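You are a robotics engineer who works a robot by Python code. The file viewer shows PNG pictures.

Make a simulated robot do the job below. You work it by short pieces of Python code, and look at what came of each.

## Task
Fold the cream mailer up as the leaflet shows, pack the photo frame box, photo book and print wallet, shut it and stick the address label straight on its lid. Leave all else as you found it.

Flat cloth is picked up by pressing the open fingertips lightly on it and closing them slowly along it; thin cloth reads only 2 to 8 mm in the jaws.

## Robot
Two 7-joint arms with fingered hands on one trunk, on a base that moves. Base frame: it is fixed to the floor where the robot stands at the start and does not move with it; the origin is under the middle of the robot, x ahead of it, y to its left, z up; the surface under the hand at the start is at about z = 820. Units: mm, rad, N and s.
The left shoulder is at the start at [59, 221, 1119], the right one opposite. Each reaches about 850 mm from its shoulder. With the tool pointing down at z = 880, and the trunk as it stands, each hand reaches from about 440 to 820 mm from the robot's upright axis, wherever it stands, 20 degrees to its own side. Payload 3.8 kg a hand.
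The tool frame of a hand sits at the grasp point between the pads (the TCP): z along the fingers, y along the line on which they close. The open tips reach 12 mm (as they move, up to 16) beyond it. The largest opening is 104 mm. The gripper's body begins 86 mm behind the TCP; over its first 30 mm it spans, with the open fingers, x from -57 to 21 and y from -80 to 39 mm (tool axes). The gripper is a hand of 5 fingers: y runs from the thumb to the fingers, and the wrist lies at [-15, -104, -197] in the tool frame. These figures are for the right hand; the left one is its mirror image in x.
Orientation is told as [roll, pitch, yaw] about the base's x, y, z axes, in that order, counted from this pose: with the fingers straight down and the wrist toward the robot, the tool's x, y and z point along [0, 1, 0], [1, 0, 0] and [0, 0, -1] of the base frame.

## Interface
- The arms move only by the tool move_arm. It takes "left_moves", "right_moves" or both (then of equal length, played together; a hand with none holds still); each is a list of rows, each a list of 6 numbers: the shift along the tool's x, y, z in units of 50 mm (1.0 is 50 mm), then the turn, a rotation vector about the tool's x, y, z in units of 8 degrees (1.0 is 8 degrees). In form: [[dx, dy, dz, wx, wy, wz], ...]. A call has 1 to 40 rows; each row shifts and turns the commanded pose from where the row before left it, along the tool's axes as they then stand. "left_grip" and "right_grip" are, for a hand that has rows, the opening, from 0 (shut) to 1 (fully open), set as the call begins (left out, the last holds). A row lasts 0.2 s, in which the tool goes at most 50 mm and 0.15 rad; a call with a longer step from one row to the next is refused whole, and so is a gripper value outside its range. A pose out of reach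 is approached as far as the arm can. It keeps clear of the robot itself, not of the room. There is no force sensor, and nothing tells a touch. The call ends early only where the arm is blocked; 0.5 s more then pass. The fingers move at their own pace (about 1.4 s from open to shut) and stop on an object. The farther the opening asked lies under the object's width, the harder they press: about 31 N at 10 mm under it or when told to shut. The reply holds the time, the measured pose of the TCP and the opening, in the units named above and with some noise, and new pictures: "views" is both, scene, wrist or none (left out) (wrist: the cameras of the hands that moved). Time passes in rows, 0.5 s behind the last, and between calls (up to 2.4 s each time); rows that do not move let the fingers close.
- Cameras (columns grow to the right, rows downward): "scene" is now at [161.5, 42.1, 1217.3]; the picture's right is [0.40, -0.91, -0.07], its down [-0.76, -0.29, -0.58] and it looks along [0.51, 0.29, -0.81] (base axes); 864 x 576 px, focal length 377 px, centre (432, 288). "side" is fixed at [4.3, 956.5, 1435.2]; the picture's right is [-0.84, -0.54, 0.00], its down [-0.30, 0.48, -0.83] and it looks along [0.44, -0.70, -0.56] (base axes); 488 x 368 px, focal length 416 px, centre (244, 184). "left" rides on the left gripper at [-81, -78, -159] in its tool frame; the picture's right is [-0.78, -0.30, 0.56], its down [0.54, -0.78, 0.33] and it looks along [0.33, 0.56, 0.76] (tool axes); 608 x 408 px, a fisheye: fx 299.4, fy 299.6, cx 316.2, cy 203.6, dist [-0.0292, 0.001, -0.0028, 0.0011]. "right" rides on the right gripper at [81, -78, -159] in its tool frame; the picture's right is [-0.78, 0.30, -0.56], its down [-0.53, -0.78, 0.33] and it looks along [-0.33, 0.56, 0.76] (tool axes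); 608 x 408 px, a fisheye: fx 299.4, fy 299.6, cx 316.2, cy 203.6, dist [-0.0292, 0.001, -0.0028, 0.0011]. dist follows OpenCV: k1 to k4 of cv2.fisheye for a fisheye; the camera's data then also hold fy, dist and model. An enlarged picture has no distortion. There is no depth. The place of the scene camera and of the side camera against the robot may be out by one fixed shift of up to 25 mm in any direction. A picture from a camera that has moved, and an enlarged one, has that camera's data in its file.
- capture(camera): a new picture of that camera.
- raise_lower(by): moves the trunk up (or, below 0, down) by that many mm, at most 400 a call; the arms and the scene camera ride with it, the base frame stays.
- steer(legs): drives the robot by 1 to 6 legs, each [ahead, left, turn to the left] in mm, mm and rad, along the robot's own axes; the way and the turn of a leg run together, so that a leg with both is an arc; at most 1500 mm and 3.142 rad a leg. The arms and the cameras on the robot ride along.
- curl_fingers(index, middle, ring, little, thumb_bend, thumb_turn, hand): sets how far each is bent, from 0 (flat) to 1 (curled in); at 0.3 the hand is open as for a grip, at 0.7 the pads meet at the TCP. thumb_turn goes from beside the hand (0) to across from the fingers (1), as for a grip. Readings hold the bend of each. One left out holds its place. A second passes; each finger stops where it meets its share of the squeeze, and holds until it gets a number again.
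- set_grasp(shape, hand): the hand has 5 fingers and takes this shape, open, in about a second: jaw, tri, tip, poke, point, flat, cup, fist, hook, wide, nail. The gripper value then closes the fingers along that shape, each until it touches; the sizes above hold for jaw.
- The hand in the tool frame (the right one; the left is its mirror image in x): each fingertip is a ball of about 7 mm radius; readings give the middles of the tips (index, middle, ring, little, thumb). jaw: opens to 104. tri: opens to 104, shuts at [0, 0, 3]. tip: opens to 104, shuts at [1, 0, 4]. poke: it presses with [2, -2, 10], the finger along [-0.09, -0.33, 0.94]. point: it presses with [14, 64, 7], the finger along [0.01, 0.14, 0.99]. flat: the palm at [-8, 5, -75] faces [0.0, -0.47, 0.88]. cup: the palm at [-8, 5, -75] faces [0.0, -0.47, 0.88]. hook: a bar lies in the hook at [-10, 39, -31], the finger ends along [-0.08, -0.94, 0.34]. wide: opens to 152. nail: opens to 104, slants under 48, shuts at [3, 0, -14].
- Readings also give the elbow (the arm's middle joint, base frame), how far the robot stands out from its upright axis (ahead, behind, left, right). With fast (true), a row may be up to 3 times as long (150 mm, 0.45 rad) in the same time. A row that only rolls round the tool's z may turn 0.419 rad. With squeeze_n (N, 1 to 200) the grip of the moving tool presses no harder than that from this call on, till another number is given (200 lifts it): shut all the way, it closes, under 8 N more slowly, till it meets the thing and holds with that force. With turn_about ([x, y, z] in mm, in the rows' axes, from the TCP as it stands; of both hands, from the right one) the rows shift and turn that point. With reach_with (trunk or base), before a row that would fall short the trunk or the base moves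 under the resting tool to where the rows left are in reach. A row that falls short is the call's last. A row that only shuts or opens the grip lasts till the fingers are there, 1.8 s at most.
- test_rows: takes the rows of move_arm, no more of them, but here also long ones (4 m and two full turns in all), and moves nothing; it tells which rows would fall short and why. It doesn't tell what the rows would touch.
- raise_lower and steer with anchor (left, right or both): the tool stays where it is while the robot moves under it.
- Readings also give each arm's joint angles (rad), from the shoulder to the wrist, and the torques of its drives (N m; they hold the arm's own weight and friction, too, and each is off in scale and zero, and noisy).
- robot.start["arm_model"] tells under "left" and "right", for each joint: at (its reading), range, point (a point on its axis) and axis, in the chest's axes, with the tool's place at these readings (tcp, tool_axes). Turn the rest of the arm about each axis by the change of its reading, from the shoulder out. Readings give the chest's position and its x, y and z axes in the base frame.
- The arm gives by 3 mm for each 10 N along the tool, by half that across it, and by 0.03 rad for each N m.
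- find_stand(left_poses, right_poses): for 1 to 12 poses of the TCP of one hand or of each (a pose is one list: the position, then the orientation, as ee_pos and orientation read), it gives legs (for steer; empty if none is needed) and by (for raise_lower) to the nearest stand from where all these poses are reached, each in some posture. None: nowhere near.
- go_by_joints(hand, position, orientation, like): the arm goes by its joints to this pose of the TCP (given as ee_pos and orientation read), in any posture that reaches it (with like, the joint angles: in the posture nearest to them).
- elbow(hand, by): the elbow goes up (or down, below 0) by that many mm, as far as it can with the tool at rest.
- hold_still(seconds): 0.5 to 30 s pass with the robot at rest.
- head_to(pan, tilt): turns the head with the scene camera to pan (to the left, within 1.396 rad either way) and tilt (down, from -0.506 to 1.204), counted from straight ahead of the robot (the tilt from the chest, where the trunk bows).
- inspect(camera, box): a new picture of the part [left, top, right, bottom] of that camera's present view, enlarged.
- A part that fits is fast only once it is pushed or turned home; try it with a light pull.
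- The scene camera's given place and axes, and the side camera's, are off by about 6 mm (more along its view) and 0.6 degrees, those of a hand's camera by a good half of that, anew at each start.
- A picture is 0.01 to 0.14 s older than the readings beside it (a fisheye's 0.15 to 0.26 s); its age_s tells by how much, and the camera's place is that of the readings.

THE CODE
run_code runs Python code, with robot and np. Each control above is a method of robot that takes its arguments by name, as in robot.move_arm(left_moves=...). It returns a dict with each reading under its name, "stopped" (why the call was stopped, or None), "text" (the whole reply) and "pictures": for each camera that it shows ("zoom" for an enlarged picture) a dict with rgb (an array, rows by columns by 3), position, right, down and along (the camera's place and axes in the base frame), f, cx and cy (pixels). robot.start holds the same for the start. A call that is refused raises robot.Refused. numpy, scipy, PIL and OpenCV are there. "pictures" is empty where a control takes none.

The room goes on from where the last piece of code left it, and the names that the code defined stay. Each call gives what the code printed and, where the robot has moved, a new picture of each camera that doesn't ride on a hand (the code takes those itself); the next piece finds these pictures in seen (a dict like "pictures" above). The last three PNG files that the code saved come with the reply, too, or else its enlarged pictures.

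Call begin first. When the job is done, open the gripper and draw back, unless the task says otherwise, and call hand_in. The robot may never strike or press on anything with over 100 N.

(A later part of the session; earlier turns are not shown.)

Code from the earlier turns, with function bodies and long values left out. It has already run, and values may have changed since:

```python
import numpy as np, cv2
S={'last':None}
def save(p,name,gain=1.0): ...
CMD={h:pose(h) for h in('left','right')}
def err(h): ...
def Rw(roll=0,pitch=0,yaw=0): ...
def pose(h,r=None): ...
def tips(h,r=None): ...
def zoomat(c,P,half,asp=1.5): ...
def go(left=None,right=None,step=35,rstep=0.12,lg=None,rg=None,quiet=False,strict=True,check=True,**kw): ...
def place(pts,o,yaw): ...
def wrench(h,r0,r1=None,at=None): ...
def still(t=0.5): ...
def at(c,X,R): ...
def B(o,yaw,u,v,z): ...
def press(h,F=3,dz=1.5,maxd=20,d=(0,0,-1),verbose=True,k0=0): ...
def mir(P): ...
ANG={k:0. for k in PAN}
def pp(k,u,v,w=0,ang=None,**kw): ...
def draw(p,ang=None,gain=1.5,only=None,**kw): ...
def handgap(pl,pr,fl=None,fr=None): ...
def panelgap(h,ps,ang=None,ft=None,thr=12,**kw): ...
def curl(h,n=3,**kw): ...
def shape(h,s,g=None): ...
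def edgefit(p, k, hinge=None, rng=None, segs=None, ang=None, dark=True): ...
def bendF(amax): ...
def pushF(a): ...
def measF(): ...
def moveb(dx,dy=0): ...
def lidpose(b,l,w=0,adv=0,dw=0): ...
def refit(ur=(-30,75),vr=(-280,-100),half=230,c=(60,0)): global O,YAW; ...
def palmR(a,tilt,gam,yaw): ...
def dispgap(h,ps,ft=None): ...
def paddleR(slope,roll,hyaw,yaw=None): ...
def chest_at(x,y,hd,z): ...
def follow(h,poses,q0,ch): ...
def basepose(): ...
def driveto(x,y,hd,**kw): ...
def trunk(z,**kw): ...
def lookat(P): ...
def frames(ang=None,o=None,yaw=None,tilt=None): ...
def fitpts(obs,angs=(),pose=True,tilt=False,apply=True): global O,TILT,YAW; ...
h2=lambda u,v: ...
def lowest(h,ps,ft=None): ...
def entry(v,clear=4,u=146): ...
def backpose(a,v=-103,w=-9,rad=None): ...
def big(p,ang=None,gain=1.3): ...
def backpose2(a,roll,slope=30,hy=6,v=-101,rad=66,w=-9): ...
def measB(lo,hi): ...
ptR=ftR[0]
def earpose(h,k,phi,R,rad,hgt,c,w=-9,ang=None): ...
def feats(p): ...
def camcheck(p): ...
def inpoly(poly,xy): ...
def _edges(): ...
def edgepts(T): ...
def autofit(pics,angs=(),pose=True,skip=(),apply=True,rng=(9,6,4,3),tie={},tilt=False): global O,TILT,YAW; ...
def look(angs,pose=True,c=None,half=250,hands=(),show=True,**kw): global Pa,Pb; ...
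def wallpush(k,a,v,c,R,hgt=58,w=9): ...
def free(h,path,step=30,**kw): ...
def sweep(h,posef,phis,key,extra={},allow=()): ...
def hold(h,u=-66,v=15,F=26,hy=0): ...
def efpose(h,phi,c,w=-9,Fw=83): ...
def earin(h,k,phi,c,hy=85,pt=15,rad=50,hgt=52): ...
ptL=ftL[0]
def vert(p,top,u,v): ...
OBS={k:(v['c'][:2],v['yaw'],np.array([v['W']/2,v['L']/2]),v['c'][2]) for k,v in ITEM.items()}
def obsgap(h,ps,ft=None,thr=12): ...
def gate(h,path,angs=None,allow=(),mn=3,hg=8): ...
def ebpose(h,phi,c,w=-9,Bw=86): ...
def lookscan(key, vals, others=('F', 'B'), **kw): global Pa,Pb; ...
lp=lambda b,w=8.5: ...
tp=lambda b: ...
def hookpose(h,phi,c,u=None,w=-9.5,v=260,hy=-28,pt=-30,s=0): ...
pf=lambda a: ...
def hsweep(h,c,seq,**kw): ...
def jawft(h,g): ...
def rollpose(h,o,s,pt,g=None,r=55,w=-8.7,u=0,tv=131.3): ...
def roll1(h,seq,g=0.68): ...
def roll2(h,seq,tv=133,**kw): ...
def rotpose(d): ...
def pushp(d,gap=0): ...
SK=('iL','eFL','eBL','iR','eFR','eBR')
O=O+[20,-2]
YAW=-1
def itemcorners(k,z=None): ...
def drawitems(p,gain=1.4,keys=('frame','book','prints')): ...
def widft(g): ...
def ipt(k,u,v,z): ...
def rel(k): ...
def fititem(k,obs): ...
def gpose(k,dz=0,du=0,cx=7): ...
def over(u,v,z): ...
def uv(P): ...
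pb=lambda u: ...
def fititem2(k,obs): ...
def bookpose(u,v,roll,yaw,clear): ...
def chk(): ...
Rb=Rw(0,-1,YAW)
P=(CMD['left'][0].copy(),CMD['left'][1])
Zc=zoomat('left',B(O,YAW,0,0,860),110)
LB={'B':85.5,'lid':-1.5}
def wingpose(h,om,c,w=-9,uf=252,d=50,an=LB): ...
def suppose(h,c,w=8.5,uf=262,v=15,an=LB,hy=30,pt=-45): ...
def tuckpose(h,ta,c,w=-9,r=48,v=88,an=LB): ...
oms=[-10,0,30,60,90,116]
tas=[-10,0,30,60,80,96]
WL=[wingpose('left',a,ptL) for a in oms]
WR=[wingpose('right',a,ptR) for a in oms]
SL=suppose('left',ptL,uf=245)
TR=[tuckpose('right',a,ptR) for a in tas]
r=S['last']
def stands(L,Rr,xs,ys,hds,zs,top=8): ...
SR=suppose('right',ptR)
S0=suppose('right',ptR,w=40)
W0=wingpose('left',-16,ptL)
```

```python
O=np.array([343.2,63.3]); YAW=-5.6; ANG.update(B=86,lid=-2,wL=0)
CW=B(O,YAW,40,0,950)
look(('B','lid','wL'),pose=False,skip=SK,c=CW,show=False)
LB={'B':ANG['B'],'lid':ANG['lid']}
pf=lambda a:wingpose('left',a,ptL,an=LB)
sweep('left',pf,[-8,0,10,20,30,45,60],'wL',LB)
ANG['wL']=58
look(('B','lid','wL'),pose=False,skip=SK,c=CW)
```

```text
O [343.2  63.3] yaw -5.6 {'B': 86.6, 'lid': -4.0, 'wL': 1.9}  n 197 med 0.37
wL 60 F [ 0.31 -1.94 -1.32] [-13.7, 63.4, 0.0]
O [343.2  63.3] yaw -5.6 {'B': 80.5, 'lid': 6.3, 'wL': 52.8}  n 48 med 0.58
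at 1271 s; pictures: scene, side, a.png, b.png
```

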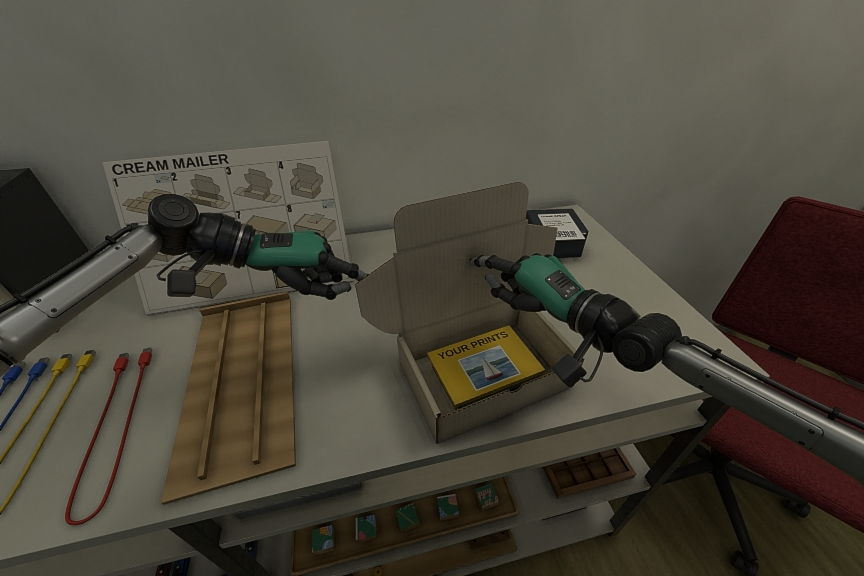

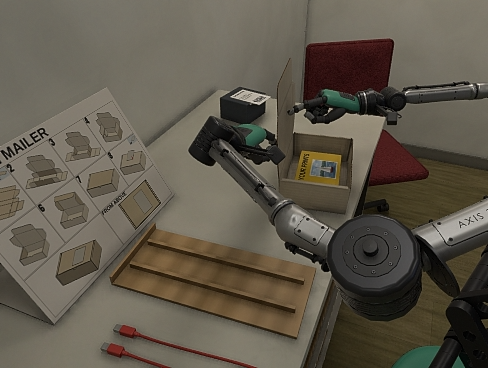

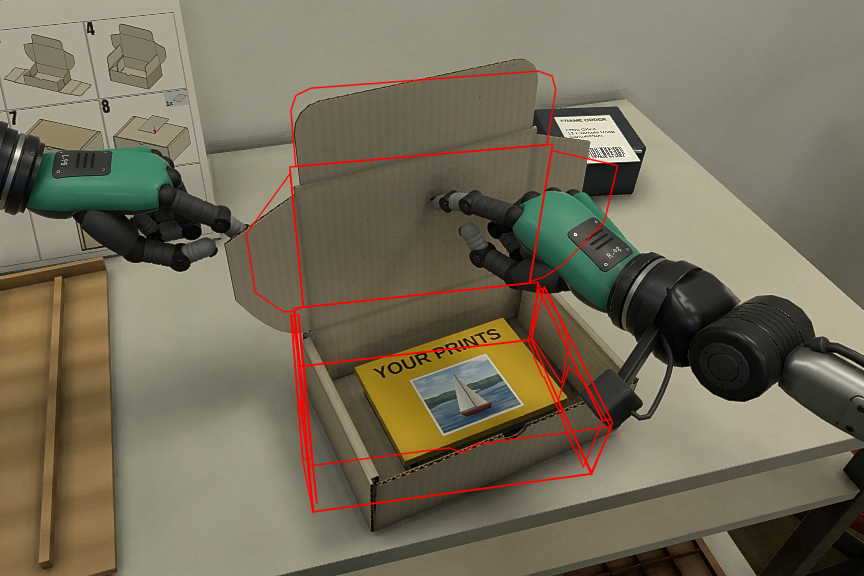

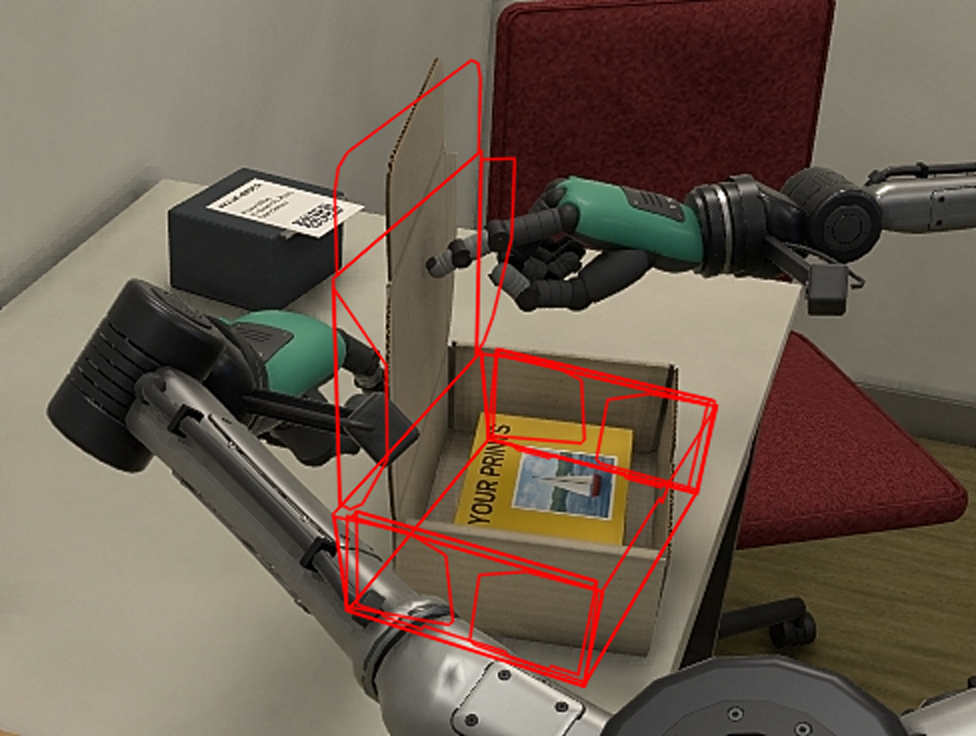

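```python
p,R=CMD['left']; go(left=[(p+[15,8,0],R),(p+[25,70,10],R)],step=8)
p,R=CMD['right']; go(right=[(p+[-30,-5,0],R),(p+[-90,-60,20],R)],step=12)
ANG.update(B=86.5,lid=-1,wL=0); O=np.array([340.,40.]); YAW=11
Pa=zoomat('scene',CW,250); Pb=zoomat('side',CW,212)
save(draw(Pa),'a.png'); save(big(Pb),'b.png')
```

```text
left [454.91 327.76 987.3 ] err [ 1.14 -1.89  2.29] [ 0.17 -0.   -0.16] w 96.0
right [303.83 -49.92 981.2 ] err [0.42 1.5  0.47] [ 0.04 -0.08  0.03] w 0.2
at 1277 s; pictures: scene, side, a.png, b.png
```

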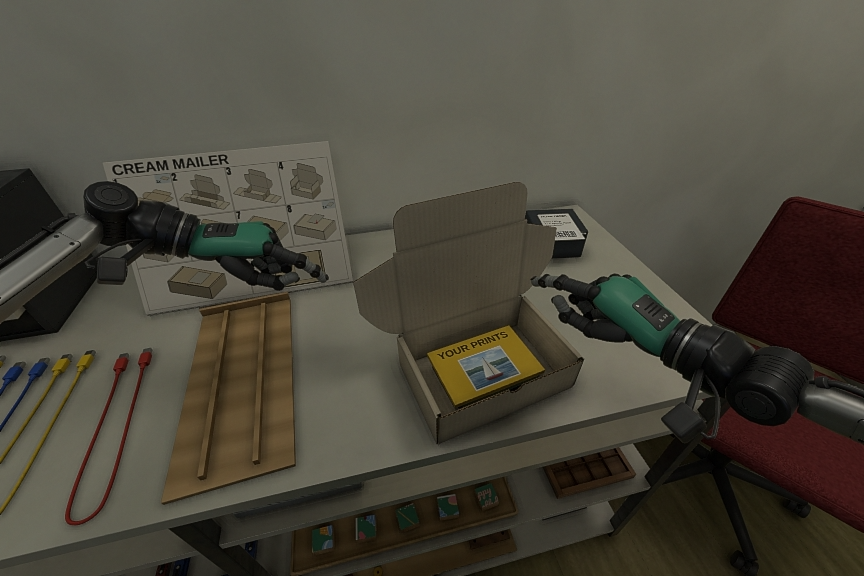

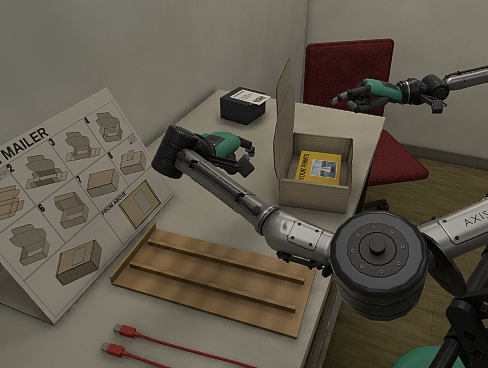

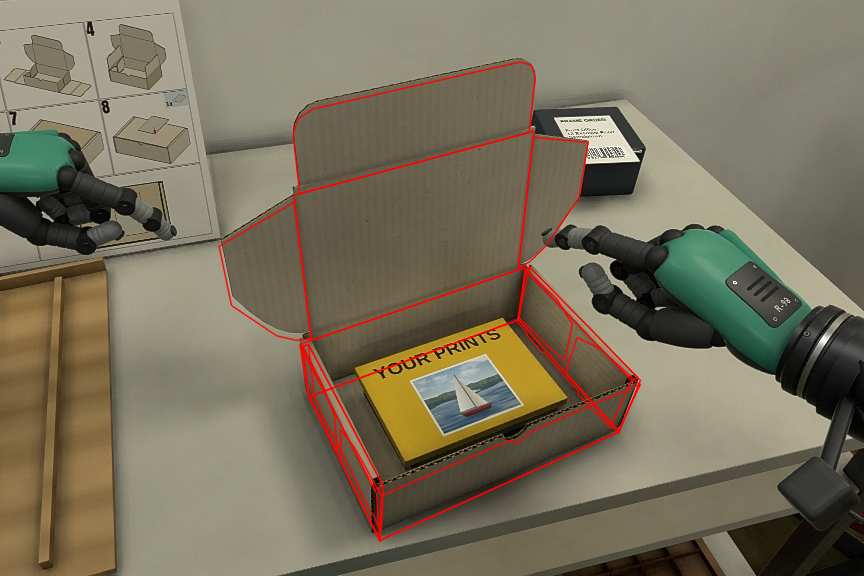

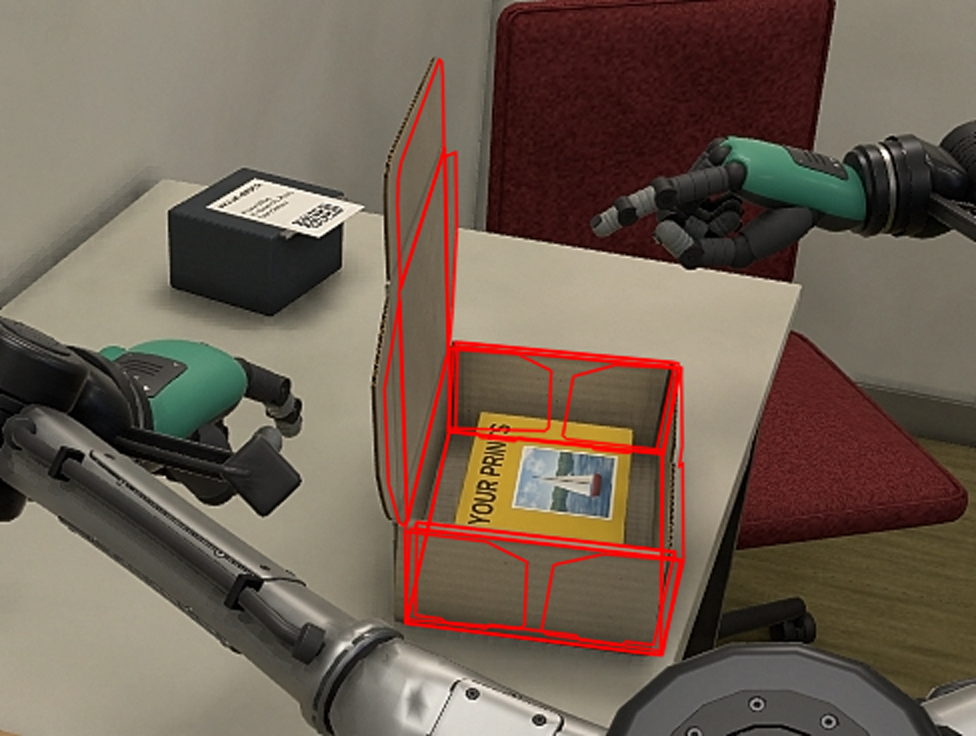

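```python
O=np.array([343.,41.]); YAW=9.5
autofit([Pa,Pb],('B','lid','F','wL'),skip=SK,rng=(9,6,4,3))
OBS['stack']=(O.copy(),YAW,np.array([54.,80.]),864)
shape('right','jaw',0.5)
def holdstack(h,v=25,F=18,hy=10):
    sg=1 if h=='left' else -1; R=Rw(0,0,YAW-sg*hy)
    free(h,[(B(O,YAW,-25,sg*(v+20),950),R),(B(O,YAW,-8,sg*v,930),R),(B(O,YAW,-8,sg*v,882),R)],step=20)
    press(h,F,dz=2,maxd=24,verbose=False); print(uv(tips(h)))
holdstack('right')
CW=B(O,YAW,40,0,950); LB={'B':ANG['B'],'lid':ANG['lid']}
pf=lambda a:wingpose('left',a,ptL,an=LB,uf=230,d=54)
W0=pf(-16); free('left',[(W0[0]+[5,60,10],W0[1]),W0])
look(('B','lid','wL'),skip=SK,c=CW)
```

```text
O [345.29  39.94] yaw 10.0 {'B': 86.1, 'lid': -0.5, 'F': 88.2, 'wL': 2.2}  n 300 med 0.24
right jaw [0.5, 0.5, 0.5, 0.5, 0.51, 1.0] [[6.3, 33.3, 3.7], [-11.4, 32.9, 4.6], [-28.0, 34.4, 0.4], [-42.1, 35.5, -12.2], [0.3, -32.9, 3.1]]
right [342.3   13.38 882.8 ] err [ 0.56 -0.55  0.8 ] [0.05 0.02 0.13] w 51.1
[[ 25.8 -13.3 874.4]
 [ 31.  -30.1 873.8]
 [ 33.3 -46.2 877.7]
 [ 36.8 -59.9 890.3]
 [-40.4 -30.7 873.6]]
left [433.29 277.49 947.1 ] err [ 1.21 -0.55  0.36] [-0.02 -0.22 -0.05] w 96.0
O [345.38  39.99] yaw 9.9 {'B': 86.1, 'lid': -0.6, 'wL': 2.1}  n 256 med 0.26
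at 1293 s; pictures: scene, side, a.png, b.png
```

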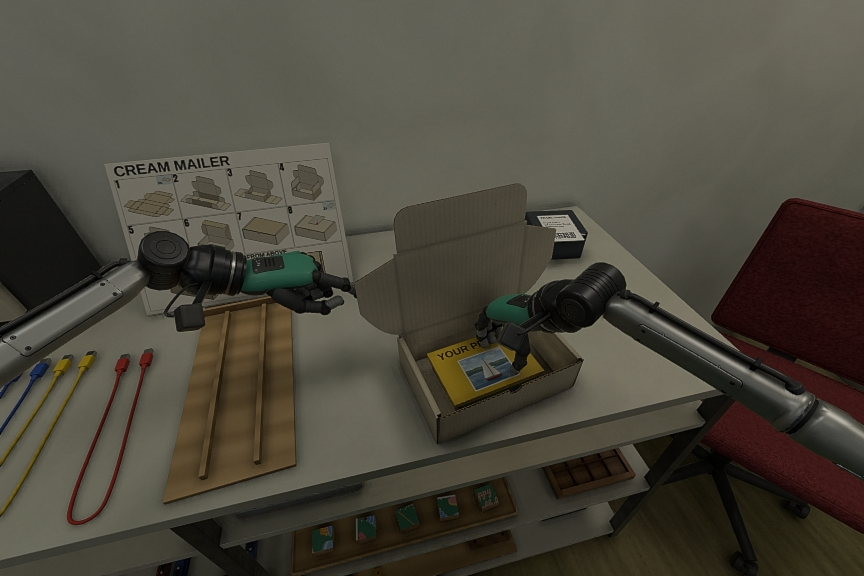

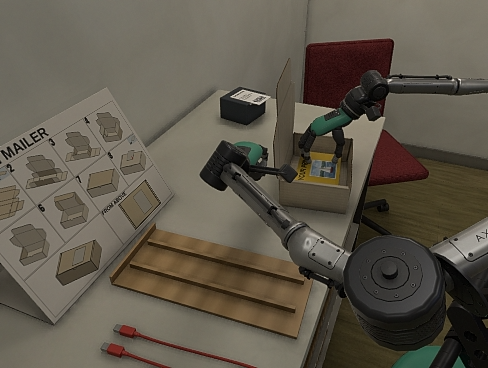

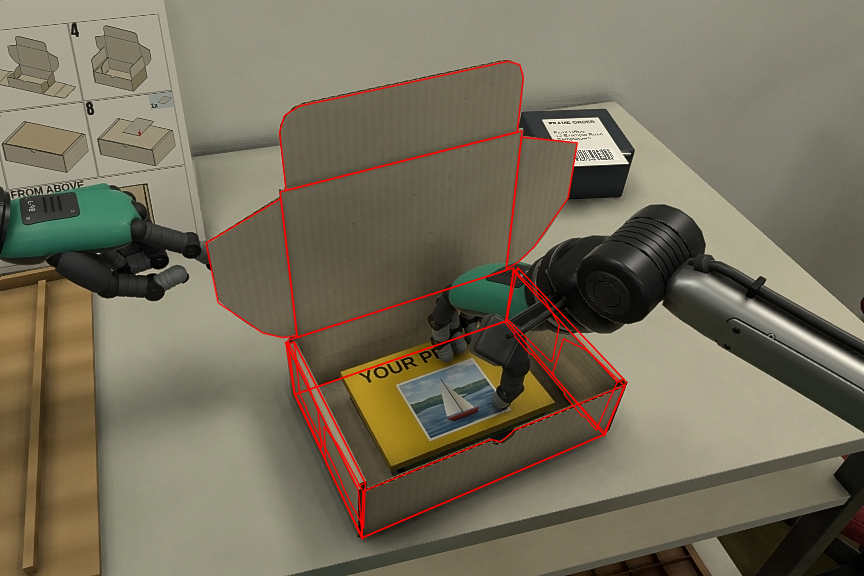

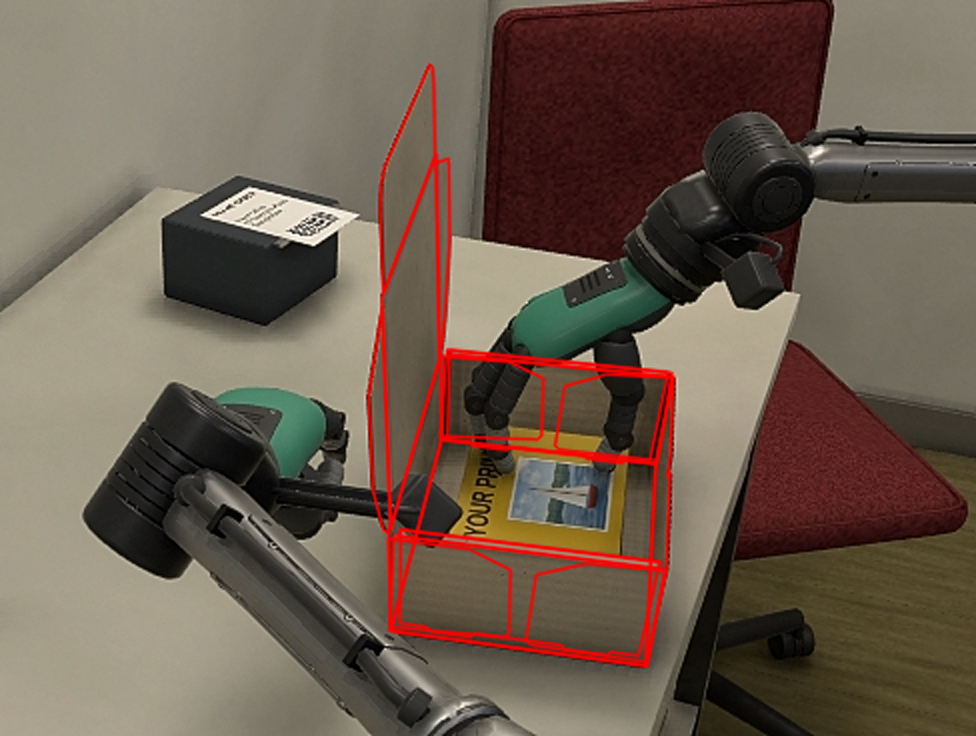

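```python
OBS['stack']=(O.copy(),YAW,np.array([54.,80.]),867)
sweep('left',pf,[-8,0,10,20,30,40],'wL',LB)
ANG.update(wL=25,lid=5,B=88)
look(('B','lid','wL'),pose=False,skip=SK,c=CW,rng=(14,9,6,4,3))
```

```text
wL 40 F [0.76 1.46 0.77] [-12.4, 63.6, -0.5]
O [345.38  39.99] yaw 9.9 {'B': 91.0, 'lid': 7.6, 'wL': 13.0}  n 240 med 0.39
at 1296 s; pictures: scene, side, a.png, b.png
```

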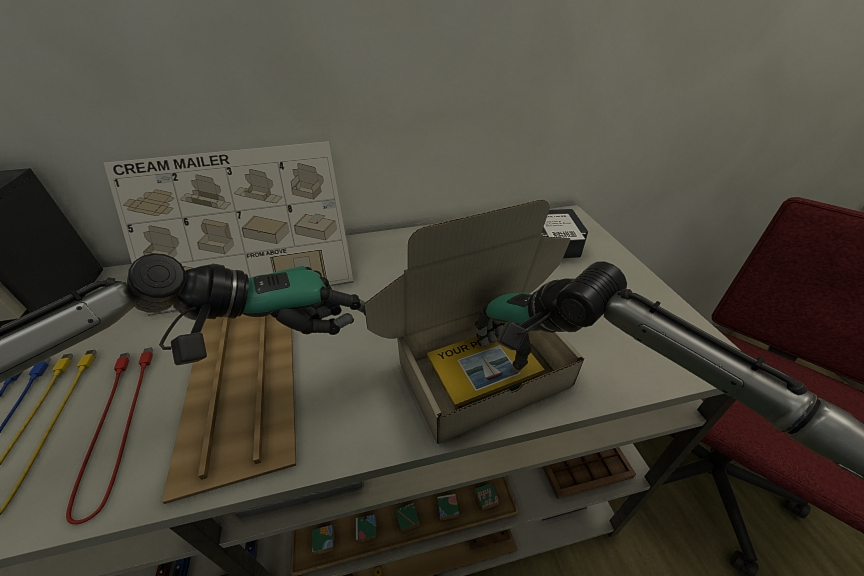

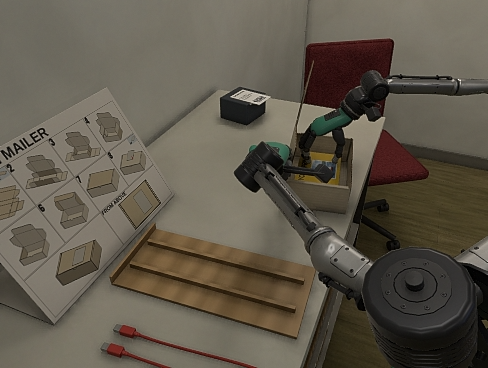

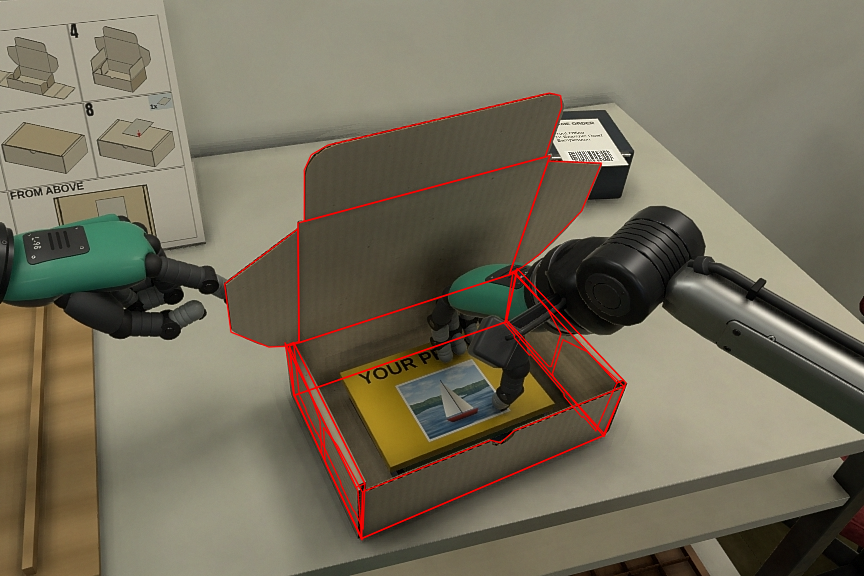

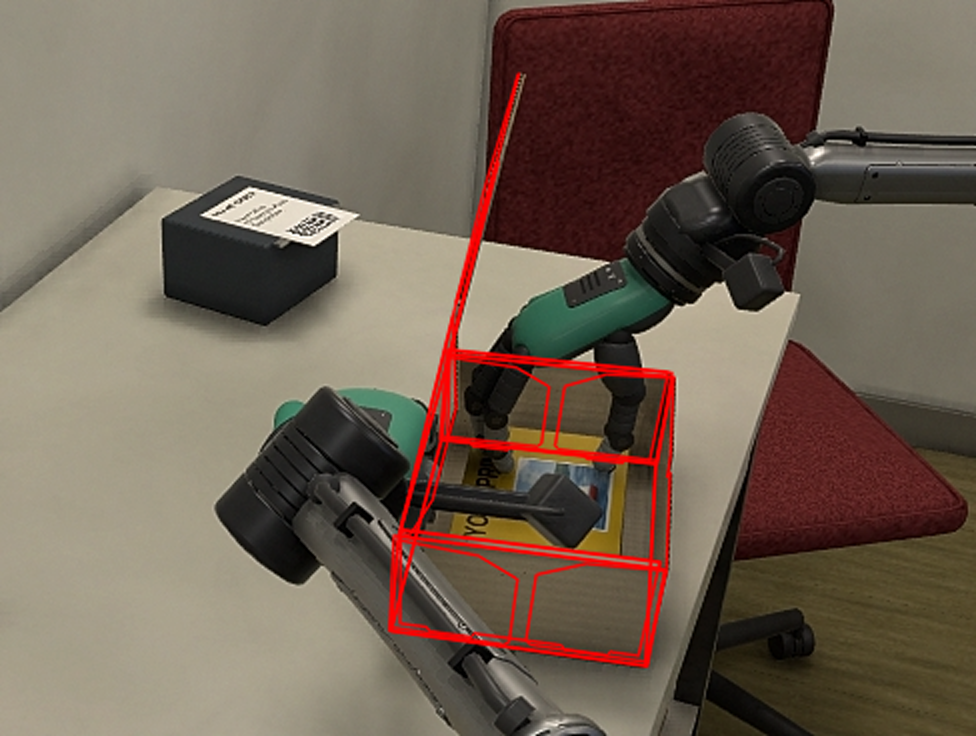

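```python
def wsweep(h,c,seq,uf=230,d=54):
    k='wL' if h=='left' else 'wR'
    path=[wingpose(h,a,c,an={'B':b,'lid':l},uf=uf,d=d) for a,b,l in seq]
    gate(h,path,[{k:a,'B':b,'lid':l} for a,b,l in seq],allow=(k,),hg=5)
    r0=still(); go(**{h:path},step=5,rstep=0.05,quiet=True); print(wrench(h,r0),err(h)[0]); a,b,l=seq[-1]; ANG.update({k:a,'B':b,'lid':l})
wsweep('left',ptL,[(20,91,7),(30,91,6.5),(42,91,5.5)],d=52)
look(('B','lid','wL'),pose=False,skip=SK,c=CW,rng=(14,9,6,4,3))
z=zoomat('scene',pp('wL',155,120,0),35); save(z,'c.png',1.7)
```

```text
[ 2.22 -0.23 -0.32] [ 1.71 -2.56  2.93]
O [345.38  39.99] yaw 9.9 {'B': 91.0, 'lid': 5.4, 'wL': 32.2}  n 126 med 0.57
at 1298 s; pictures: scene, side, a.png, b.png, c.png
```

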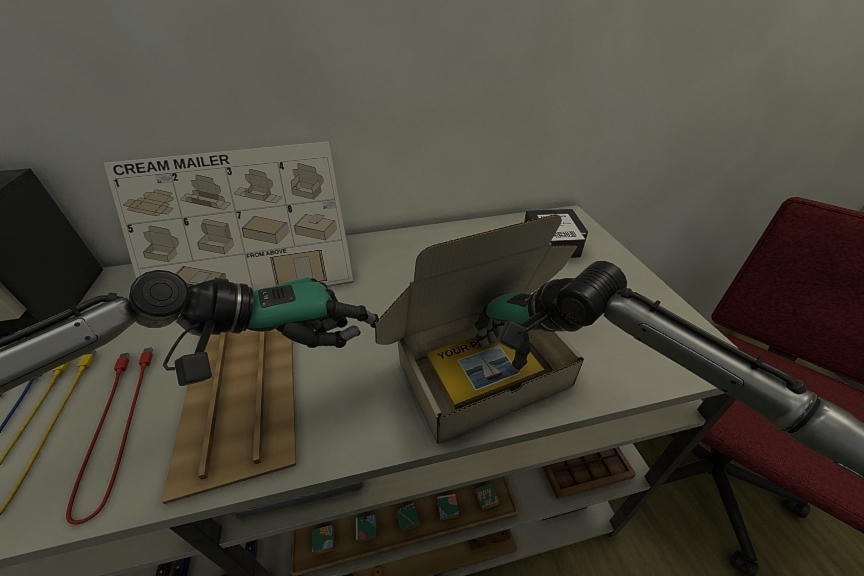

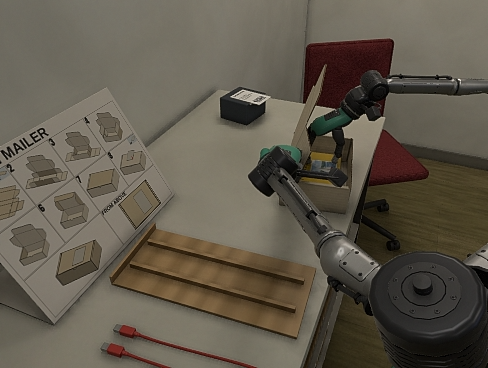

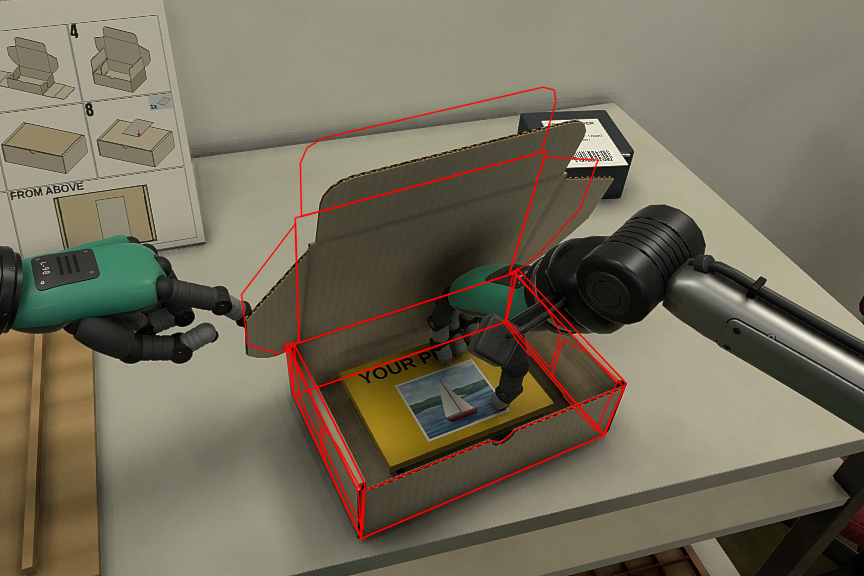

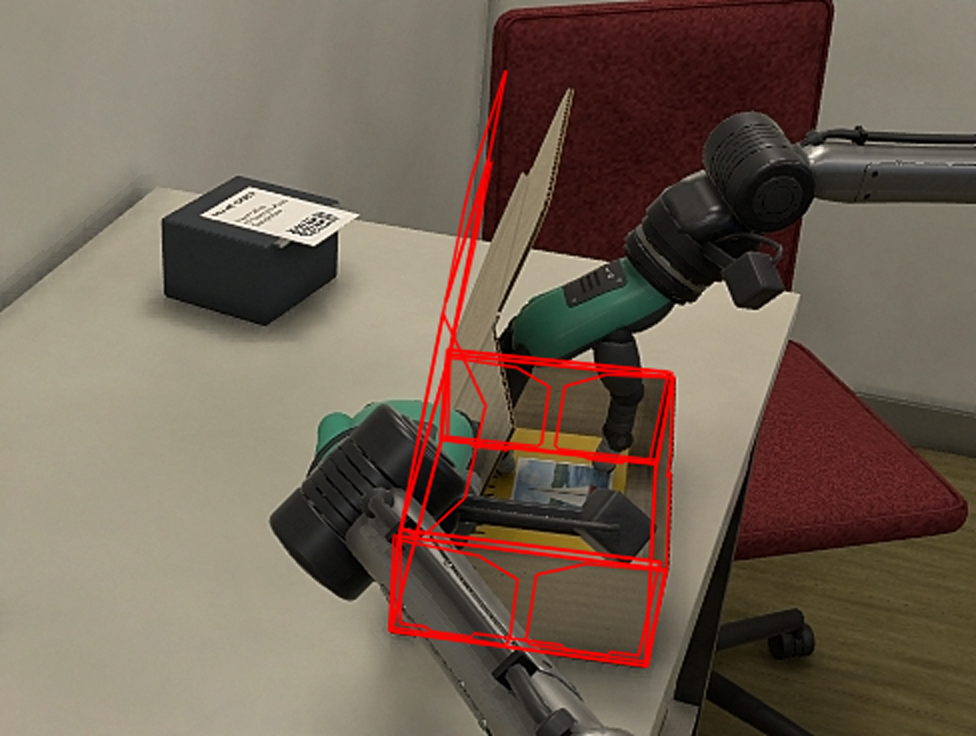

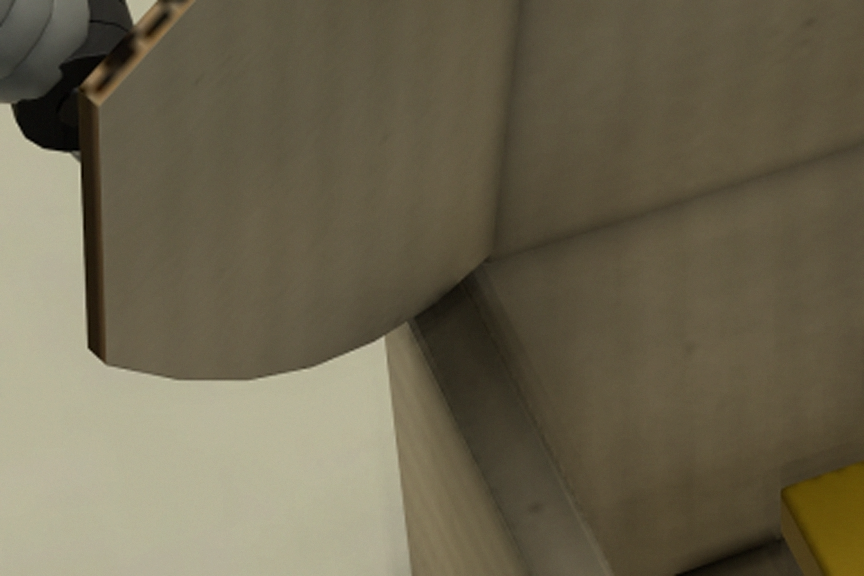

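```python
go(left=[wingpose('left',20,ptL,an={'B':91,'lid':6},uf=230,d=52),pf(10),pf(-18)],step=8)
W0=pf(-18); go(left=(W0[0]+[5,30,5],W0[1]),step=10)
ANG.update(B=90,lid=5,wL=3)
look(('B','lid','wL'),pose=False,skip=SK,c=CW,rng=(14,9,6,4,3))
pr=pose('right')[0]; R=CMD['right'][1]
go(right=(pr+[0,0,14],R),step=6)
free('right',[(B(O,YAW,-25,-25,925),R),(B(O,YAW,-85,-25,965),Rw(0,-30,YAW+10))])
go(right=[CMD['right']]*3,rg=1.0,quiet=True)
ftP=curl('right',index=0.0,middle=0.0,ring=0.0,little=0.0)
```

```text
left [435.99 276.63 949.2 ] err [ 1.83 -0.87  2.59] [-0.37  0.1   0.07] w 96.1
left [439.22 306.1  952.8 ] err [ 0.07 -1.4   1.19] [-0.35 -0.01  0.11] w 96.1
O [345.38  39.99] yaw 9.9 {'B': 90.9, 'lid': 3.7, 'wL': 7.7}  n 250 med 0.28
right [343.5   14.49 890.9 ] err [-0.2  -0.57 -1.  ] [-0.02  0.23  0.08] w 52.0
right [265.43   1.21 965.1 ] err [-0.54  0.52  0.1 ] [ 0.06 -0.31  0.02] w 52.0
right [0.0, 0.0, 0.0, 0.0, 0.32, 1.0] [[12.4, 96.0, -24.9], [-10.9, 106.2, -20.0], [-32.6, 98.1, -25.2], [-54.0, 77.9, -37.5], [0.0, -59.0, 1.7]]
at 1315 s; pictures: scene, side, a.png, b.png
```

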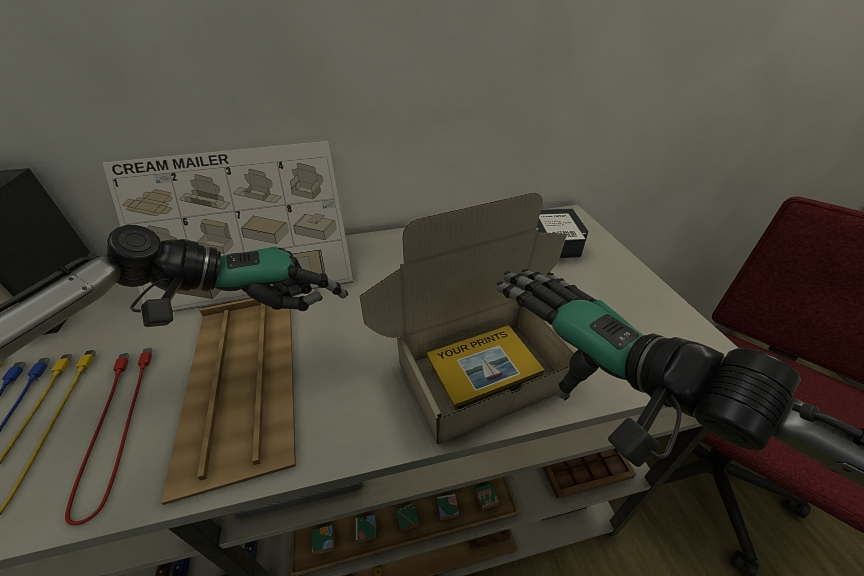

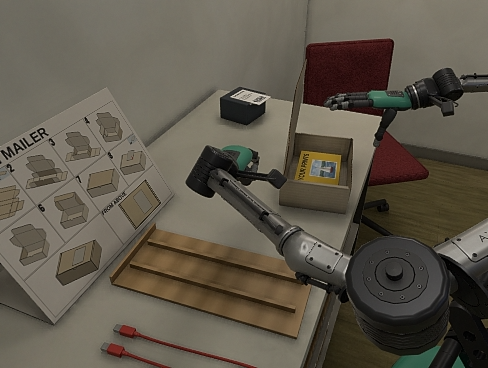

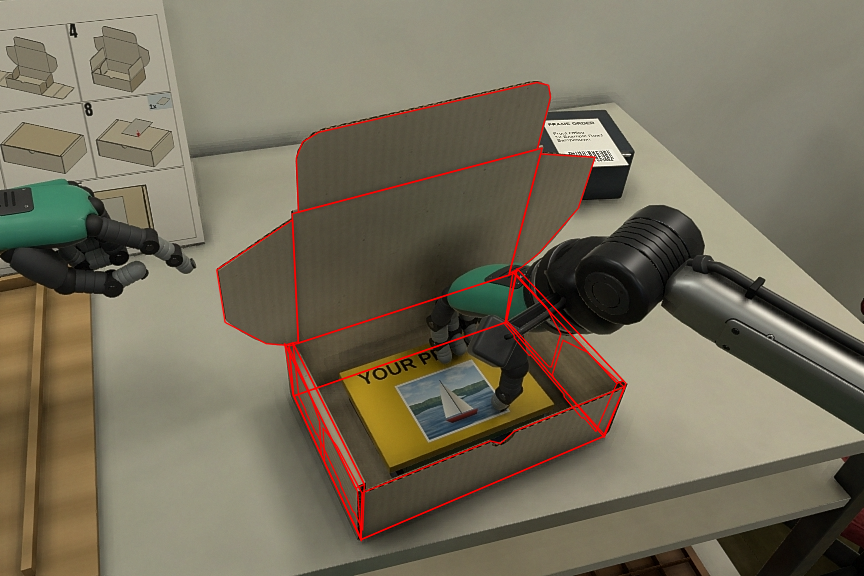

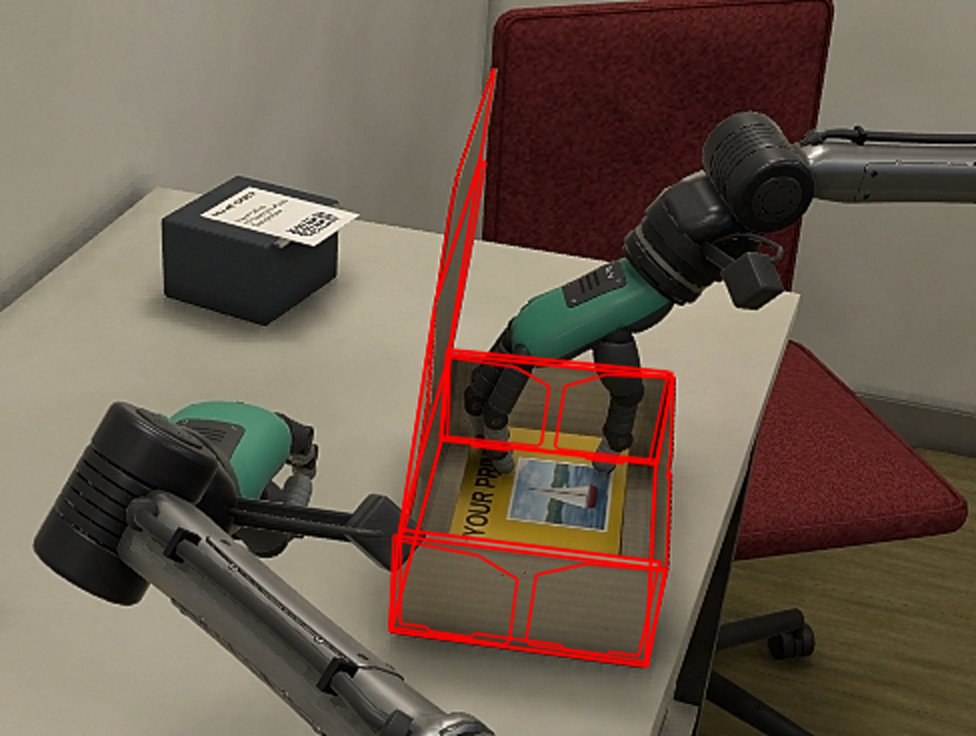

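```python
def proppose(h,ft,pt=-42,hy=10,v=10,an={'B':86,'lid':-1.5},z=874):
    sg=1 if h=='left' else -1; R=Rw(0,pt,YAW-sg*hy)
    from scipy.optimize import brentq
    Rl,tl=frames(an)['lid']
    def f(u):
        p,_=at(ft[4],B(O,YAW,u,sg*v,z),R); return (((ft[:4]@R.T+p)-tl)@Rl)[:,2].min()-8.5
    u=brentq(f,-120,60); return at(ft[4],B(O,YAW,u,sg*v,z),R),u
PP,u=proppose('right',ftP); print(u,uv(ftP@PP[1].T+PP[0]),panelgap('right',PP,{'B':86,'lid':-1.5,'wL':116},thr=25))
fw=np.append(place((1,0),(0,0),YAW),0)
print([round(handgap(pf(a),PP)) for a in(0,60,116)])
free('right',[(PP[0]-fw*30+[0,0,55],PP[1]),(PP[0]-fw*28+[0,0,10],PP[1])],step=15)
go(right=(PP[0]+[0,0,8],PP[1]),step=4)
press('right',16,dz=2,maxd=24,verbose=False,k0=4); print(uv(tips('right')),err('right'))
ANG.update(B=86,lid=-1.5)
look(('B','lid','wL'),pose=True,skip=SK,c=CW)
```

```text
-22.77291157945659 [[  71.    19.1  997.5]
 [  85.7   -1.9 1000.7]
 [  80.1  -25.   999.1]
 [  61.   -50.1  994.7]
 [ -22.8  -10.   874. ]] {'lid': (-0.5, [-11, 106, -20])}
[136, 116, 71]
gate 5 {'tuck': (0.4, [-11, 106, -20])} 188
gate 6 {'lid': (0.8, [-11, 106, -20]), 'tuck': (1.2, [-11, 106, -20])} 184
gate 7 {'lid': (1.2, [-11, 106, -20])} 181
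gate 8 {'lid': (1.6, [-11, 106, -20])} 178
gate 9 {'lid': (2.0, [-11, 106, -20])} 175
Traceback (most recent call last):
  File "code172", line 12, in <module>
    free('right',[(PP[0]-fw*30+[0,0,55],PP[1]),(PP[0]-fw*28+[0,0,10],PP[1])],step=15)
    ~~~~^^^^^^^^^^^^^^^^^^^^^^^^^^^^^^^^^^^^^^^^^^^^^^^^^^^^^^^^^^^^^^^^^^^^^^^^^^^^^
  File "code74", line 12, in free
    d=dense({h:aslist(path)},15,0.1)[h]; gate(h,d,**kw); return go(**{h:aslist(path)},step=step)
                                         ~~~~^^^^^^^^^^
  File "code87", line 18, in gate
    if bad: raise Stop('clearance')
            ^^^^^^^^^^^^^^^^^^^^^^^
Stop: clearance
at 1315 s; pictures: none, as the robot has not moved
```

```python
free('right',[(PP[0]-fw*42+[0,0,55],PP[1]),(PP[0]-fw*36+[0,0,10],PP[1])],step=15)
go(right=(PP[0]+[0,0,8],PP[1]),step=4)
press('right',16,dz=2,maxd=24,verbose=False,k0=4); print(uv(tips('right')),err('right'))
ANG.update(B=86,lid=-1.5)
look(('B','lid','wL'),pose=True,skip=SK,c=CW)
```

```text
gate 8 {'F': (0.0, [3, -57, -18])} 179
Traceback (most recent call last):
  File "code173", line 2, in <module>
    free('right',[(PP[0]-fw*42+[0,0,55],PP[1]),(PP[0]-fw*36+[0,0,10],PP[1])],step=15)
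    ~~~~^^^^^^^^^^^^^^^^^^^^^^^^^^^^^^^^^^^^^^^^^^^^^^^^^^^^^^^^^^^^^^^^^^^^^^^^^^^^^
  File "code74", line 12, in free
    d=dense({h:aslist(path)},15,0.1)[h]; gate(h,d,**kw); return go(**{h:aslist(path)},step=step)
                                         ~~~~^^^^^^^^^^
  File "code87", line 18, in gate
    if bad: raise Stop('clearance')
            ^^^^^^^^^^^^^^^^^^^^^^^
Stop: clearance
at 1315 s; pictures: none, as the robot has not moved
```

```python
free('right',[(PP[0]-fw*42+[0,0,55],PP[1]),(PP[0]-fw*36+[0,0,28],PP[1])],step=15)
free('right',[(PP[0]-fw*18+[0,0,13],PP[1]),(PP[0]+[0,0,8],PP[1])],step=4,allow=('lid','tuck','stack'))
press('right',16,dz=2,maxd=24,verbose=False,k0=4); print(uv(tips('right')),err('right'))
ANG.update(B=86,lid=-1.5)
look(('B','lid','wL'),pose=True,skip=SK,c=CW)
```

```text
right [329.12  35.94 944.3 ] err [-0.24  1.38  1.56] [0.08 0.03 0.07] w 143.2
right [365.14  41.83 923.9 ] err [0.31 1.05 1.16] [ 0.18 -0.12  0.17] w 143.2
[[  70.4   22.2  993.9]
 [  82.3   11.3 1004.7]
 [  79.6  -21.8  995.8]
 [  59.9  -47.1  988.7]
 [ -21.3   -8.2  874. ]] (array([-2.21,  2.3 , 13.26]), array([-0.32,  0.86,  0.23]))
O [345.29  40.16] yaw 10.0 {'B': 87.9, 'lid': -2.6, 'wL': 8.1}  n 220 med 0.22
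at 1329 s; pictures: scene, side, a.png, b.png
```

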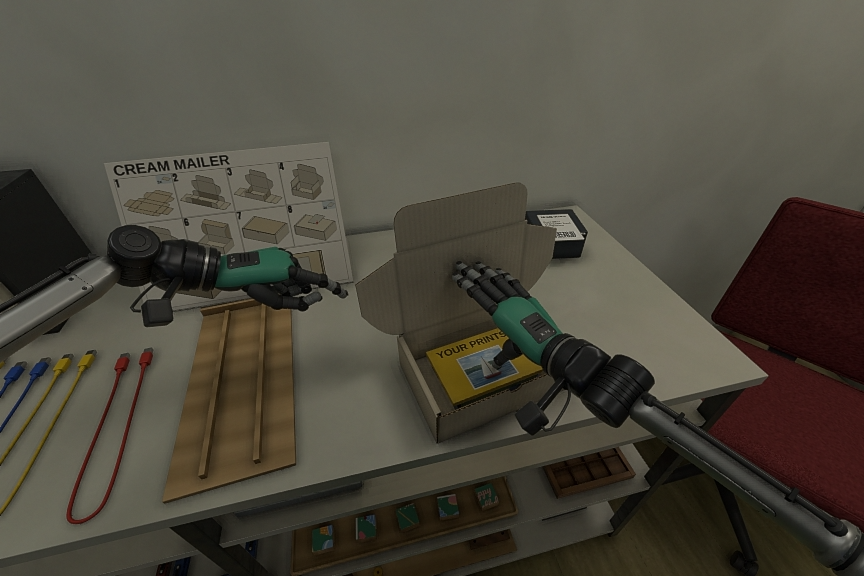

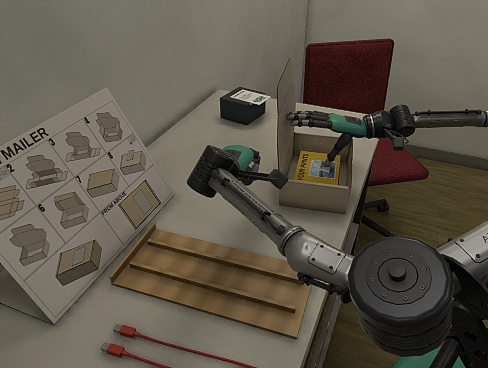

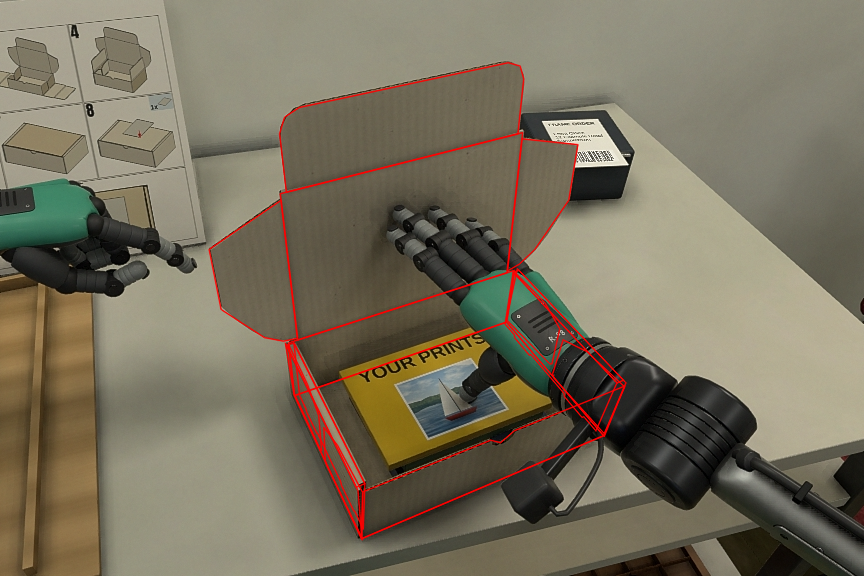

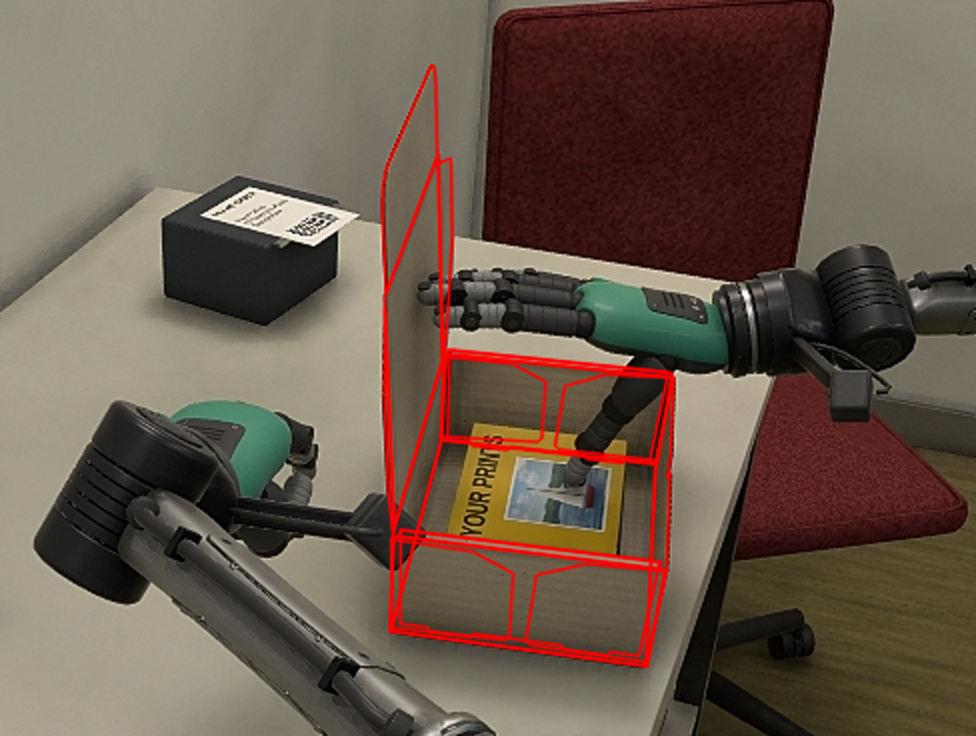

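```python
b,l=ANG['B'],ANG['lid']
W0=wingpose('left',-14,ptL,an={'B':b,'lid':l},uf=235,d=54); free('left',[W0],step=10)
wsweep('left',ptL,[(0,b,l),(12,b,l),(25,b,l),(40,b,l),(58,b,l)],uf=235)
ANG['wL']=50
look(('B','lid','wL'),pose=True,skip=SK,c=CW,rng=(12,9,6,4,3))
```

```text
left [430.28 277.1  954.6 ] err [ 1.43 -1.34  2.75] [-0.28 -0.05  0.12] w 96.1
[0.13 3.32 1.7 ] [ 0.33 -0.82  2.4 ]
O [345.82  39.98] yaw 10.0 {'B': 88.2, 'lid': -3.2, 'wL': 59.7}  n 173 med 0.19
at 1336 s; pictures: scene, side, a.png, b.png
```

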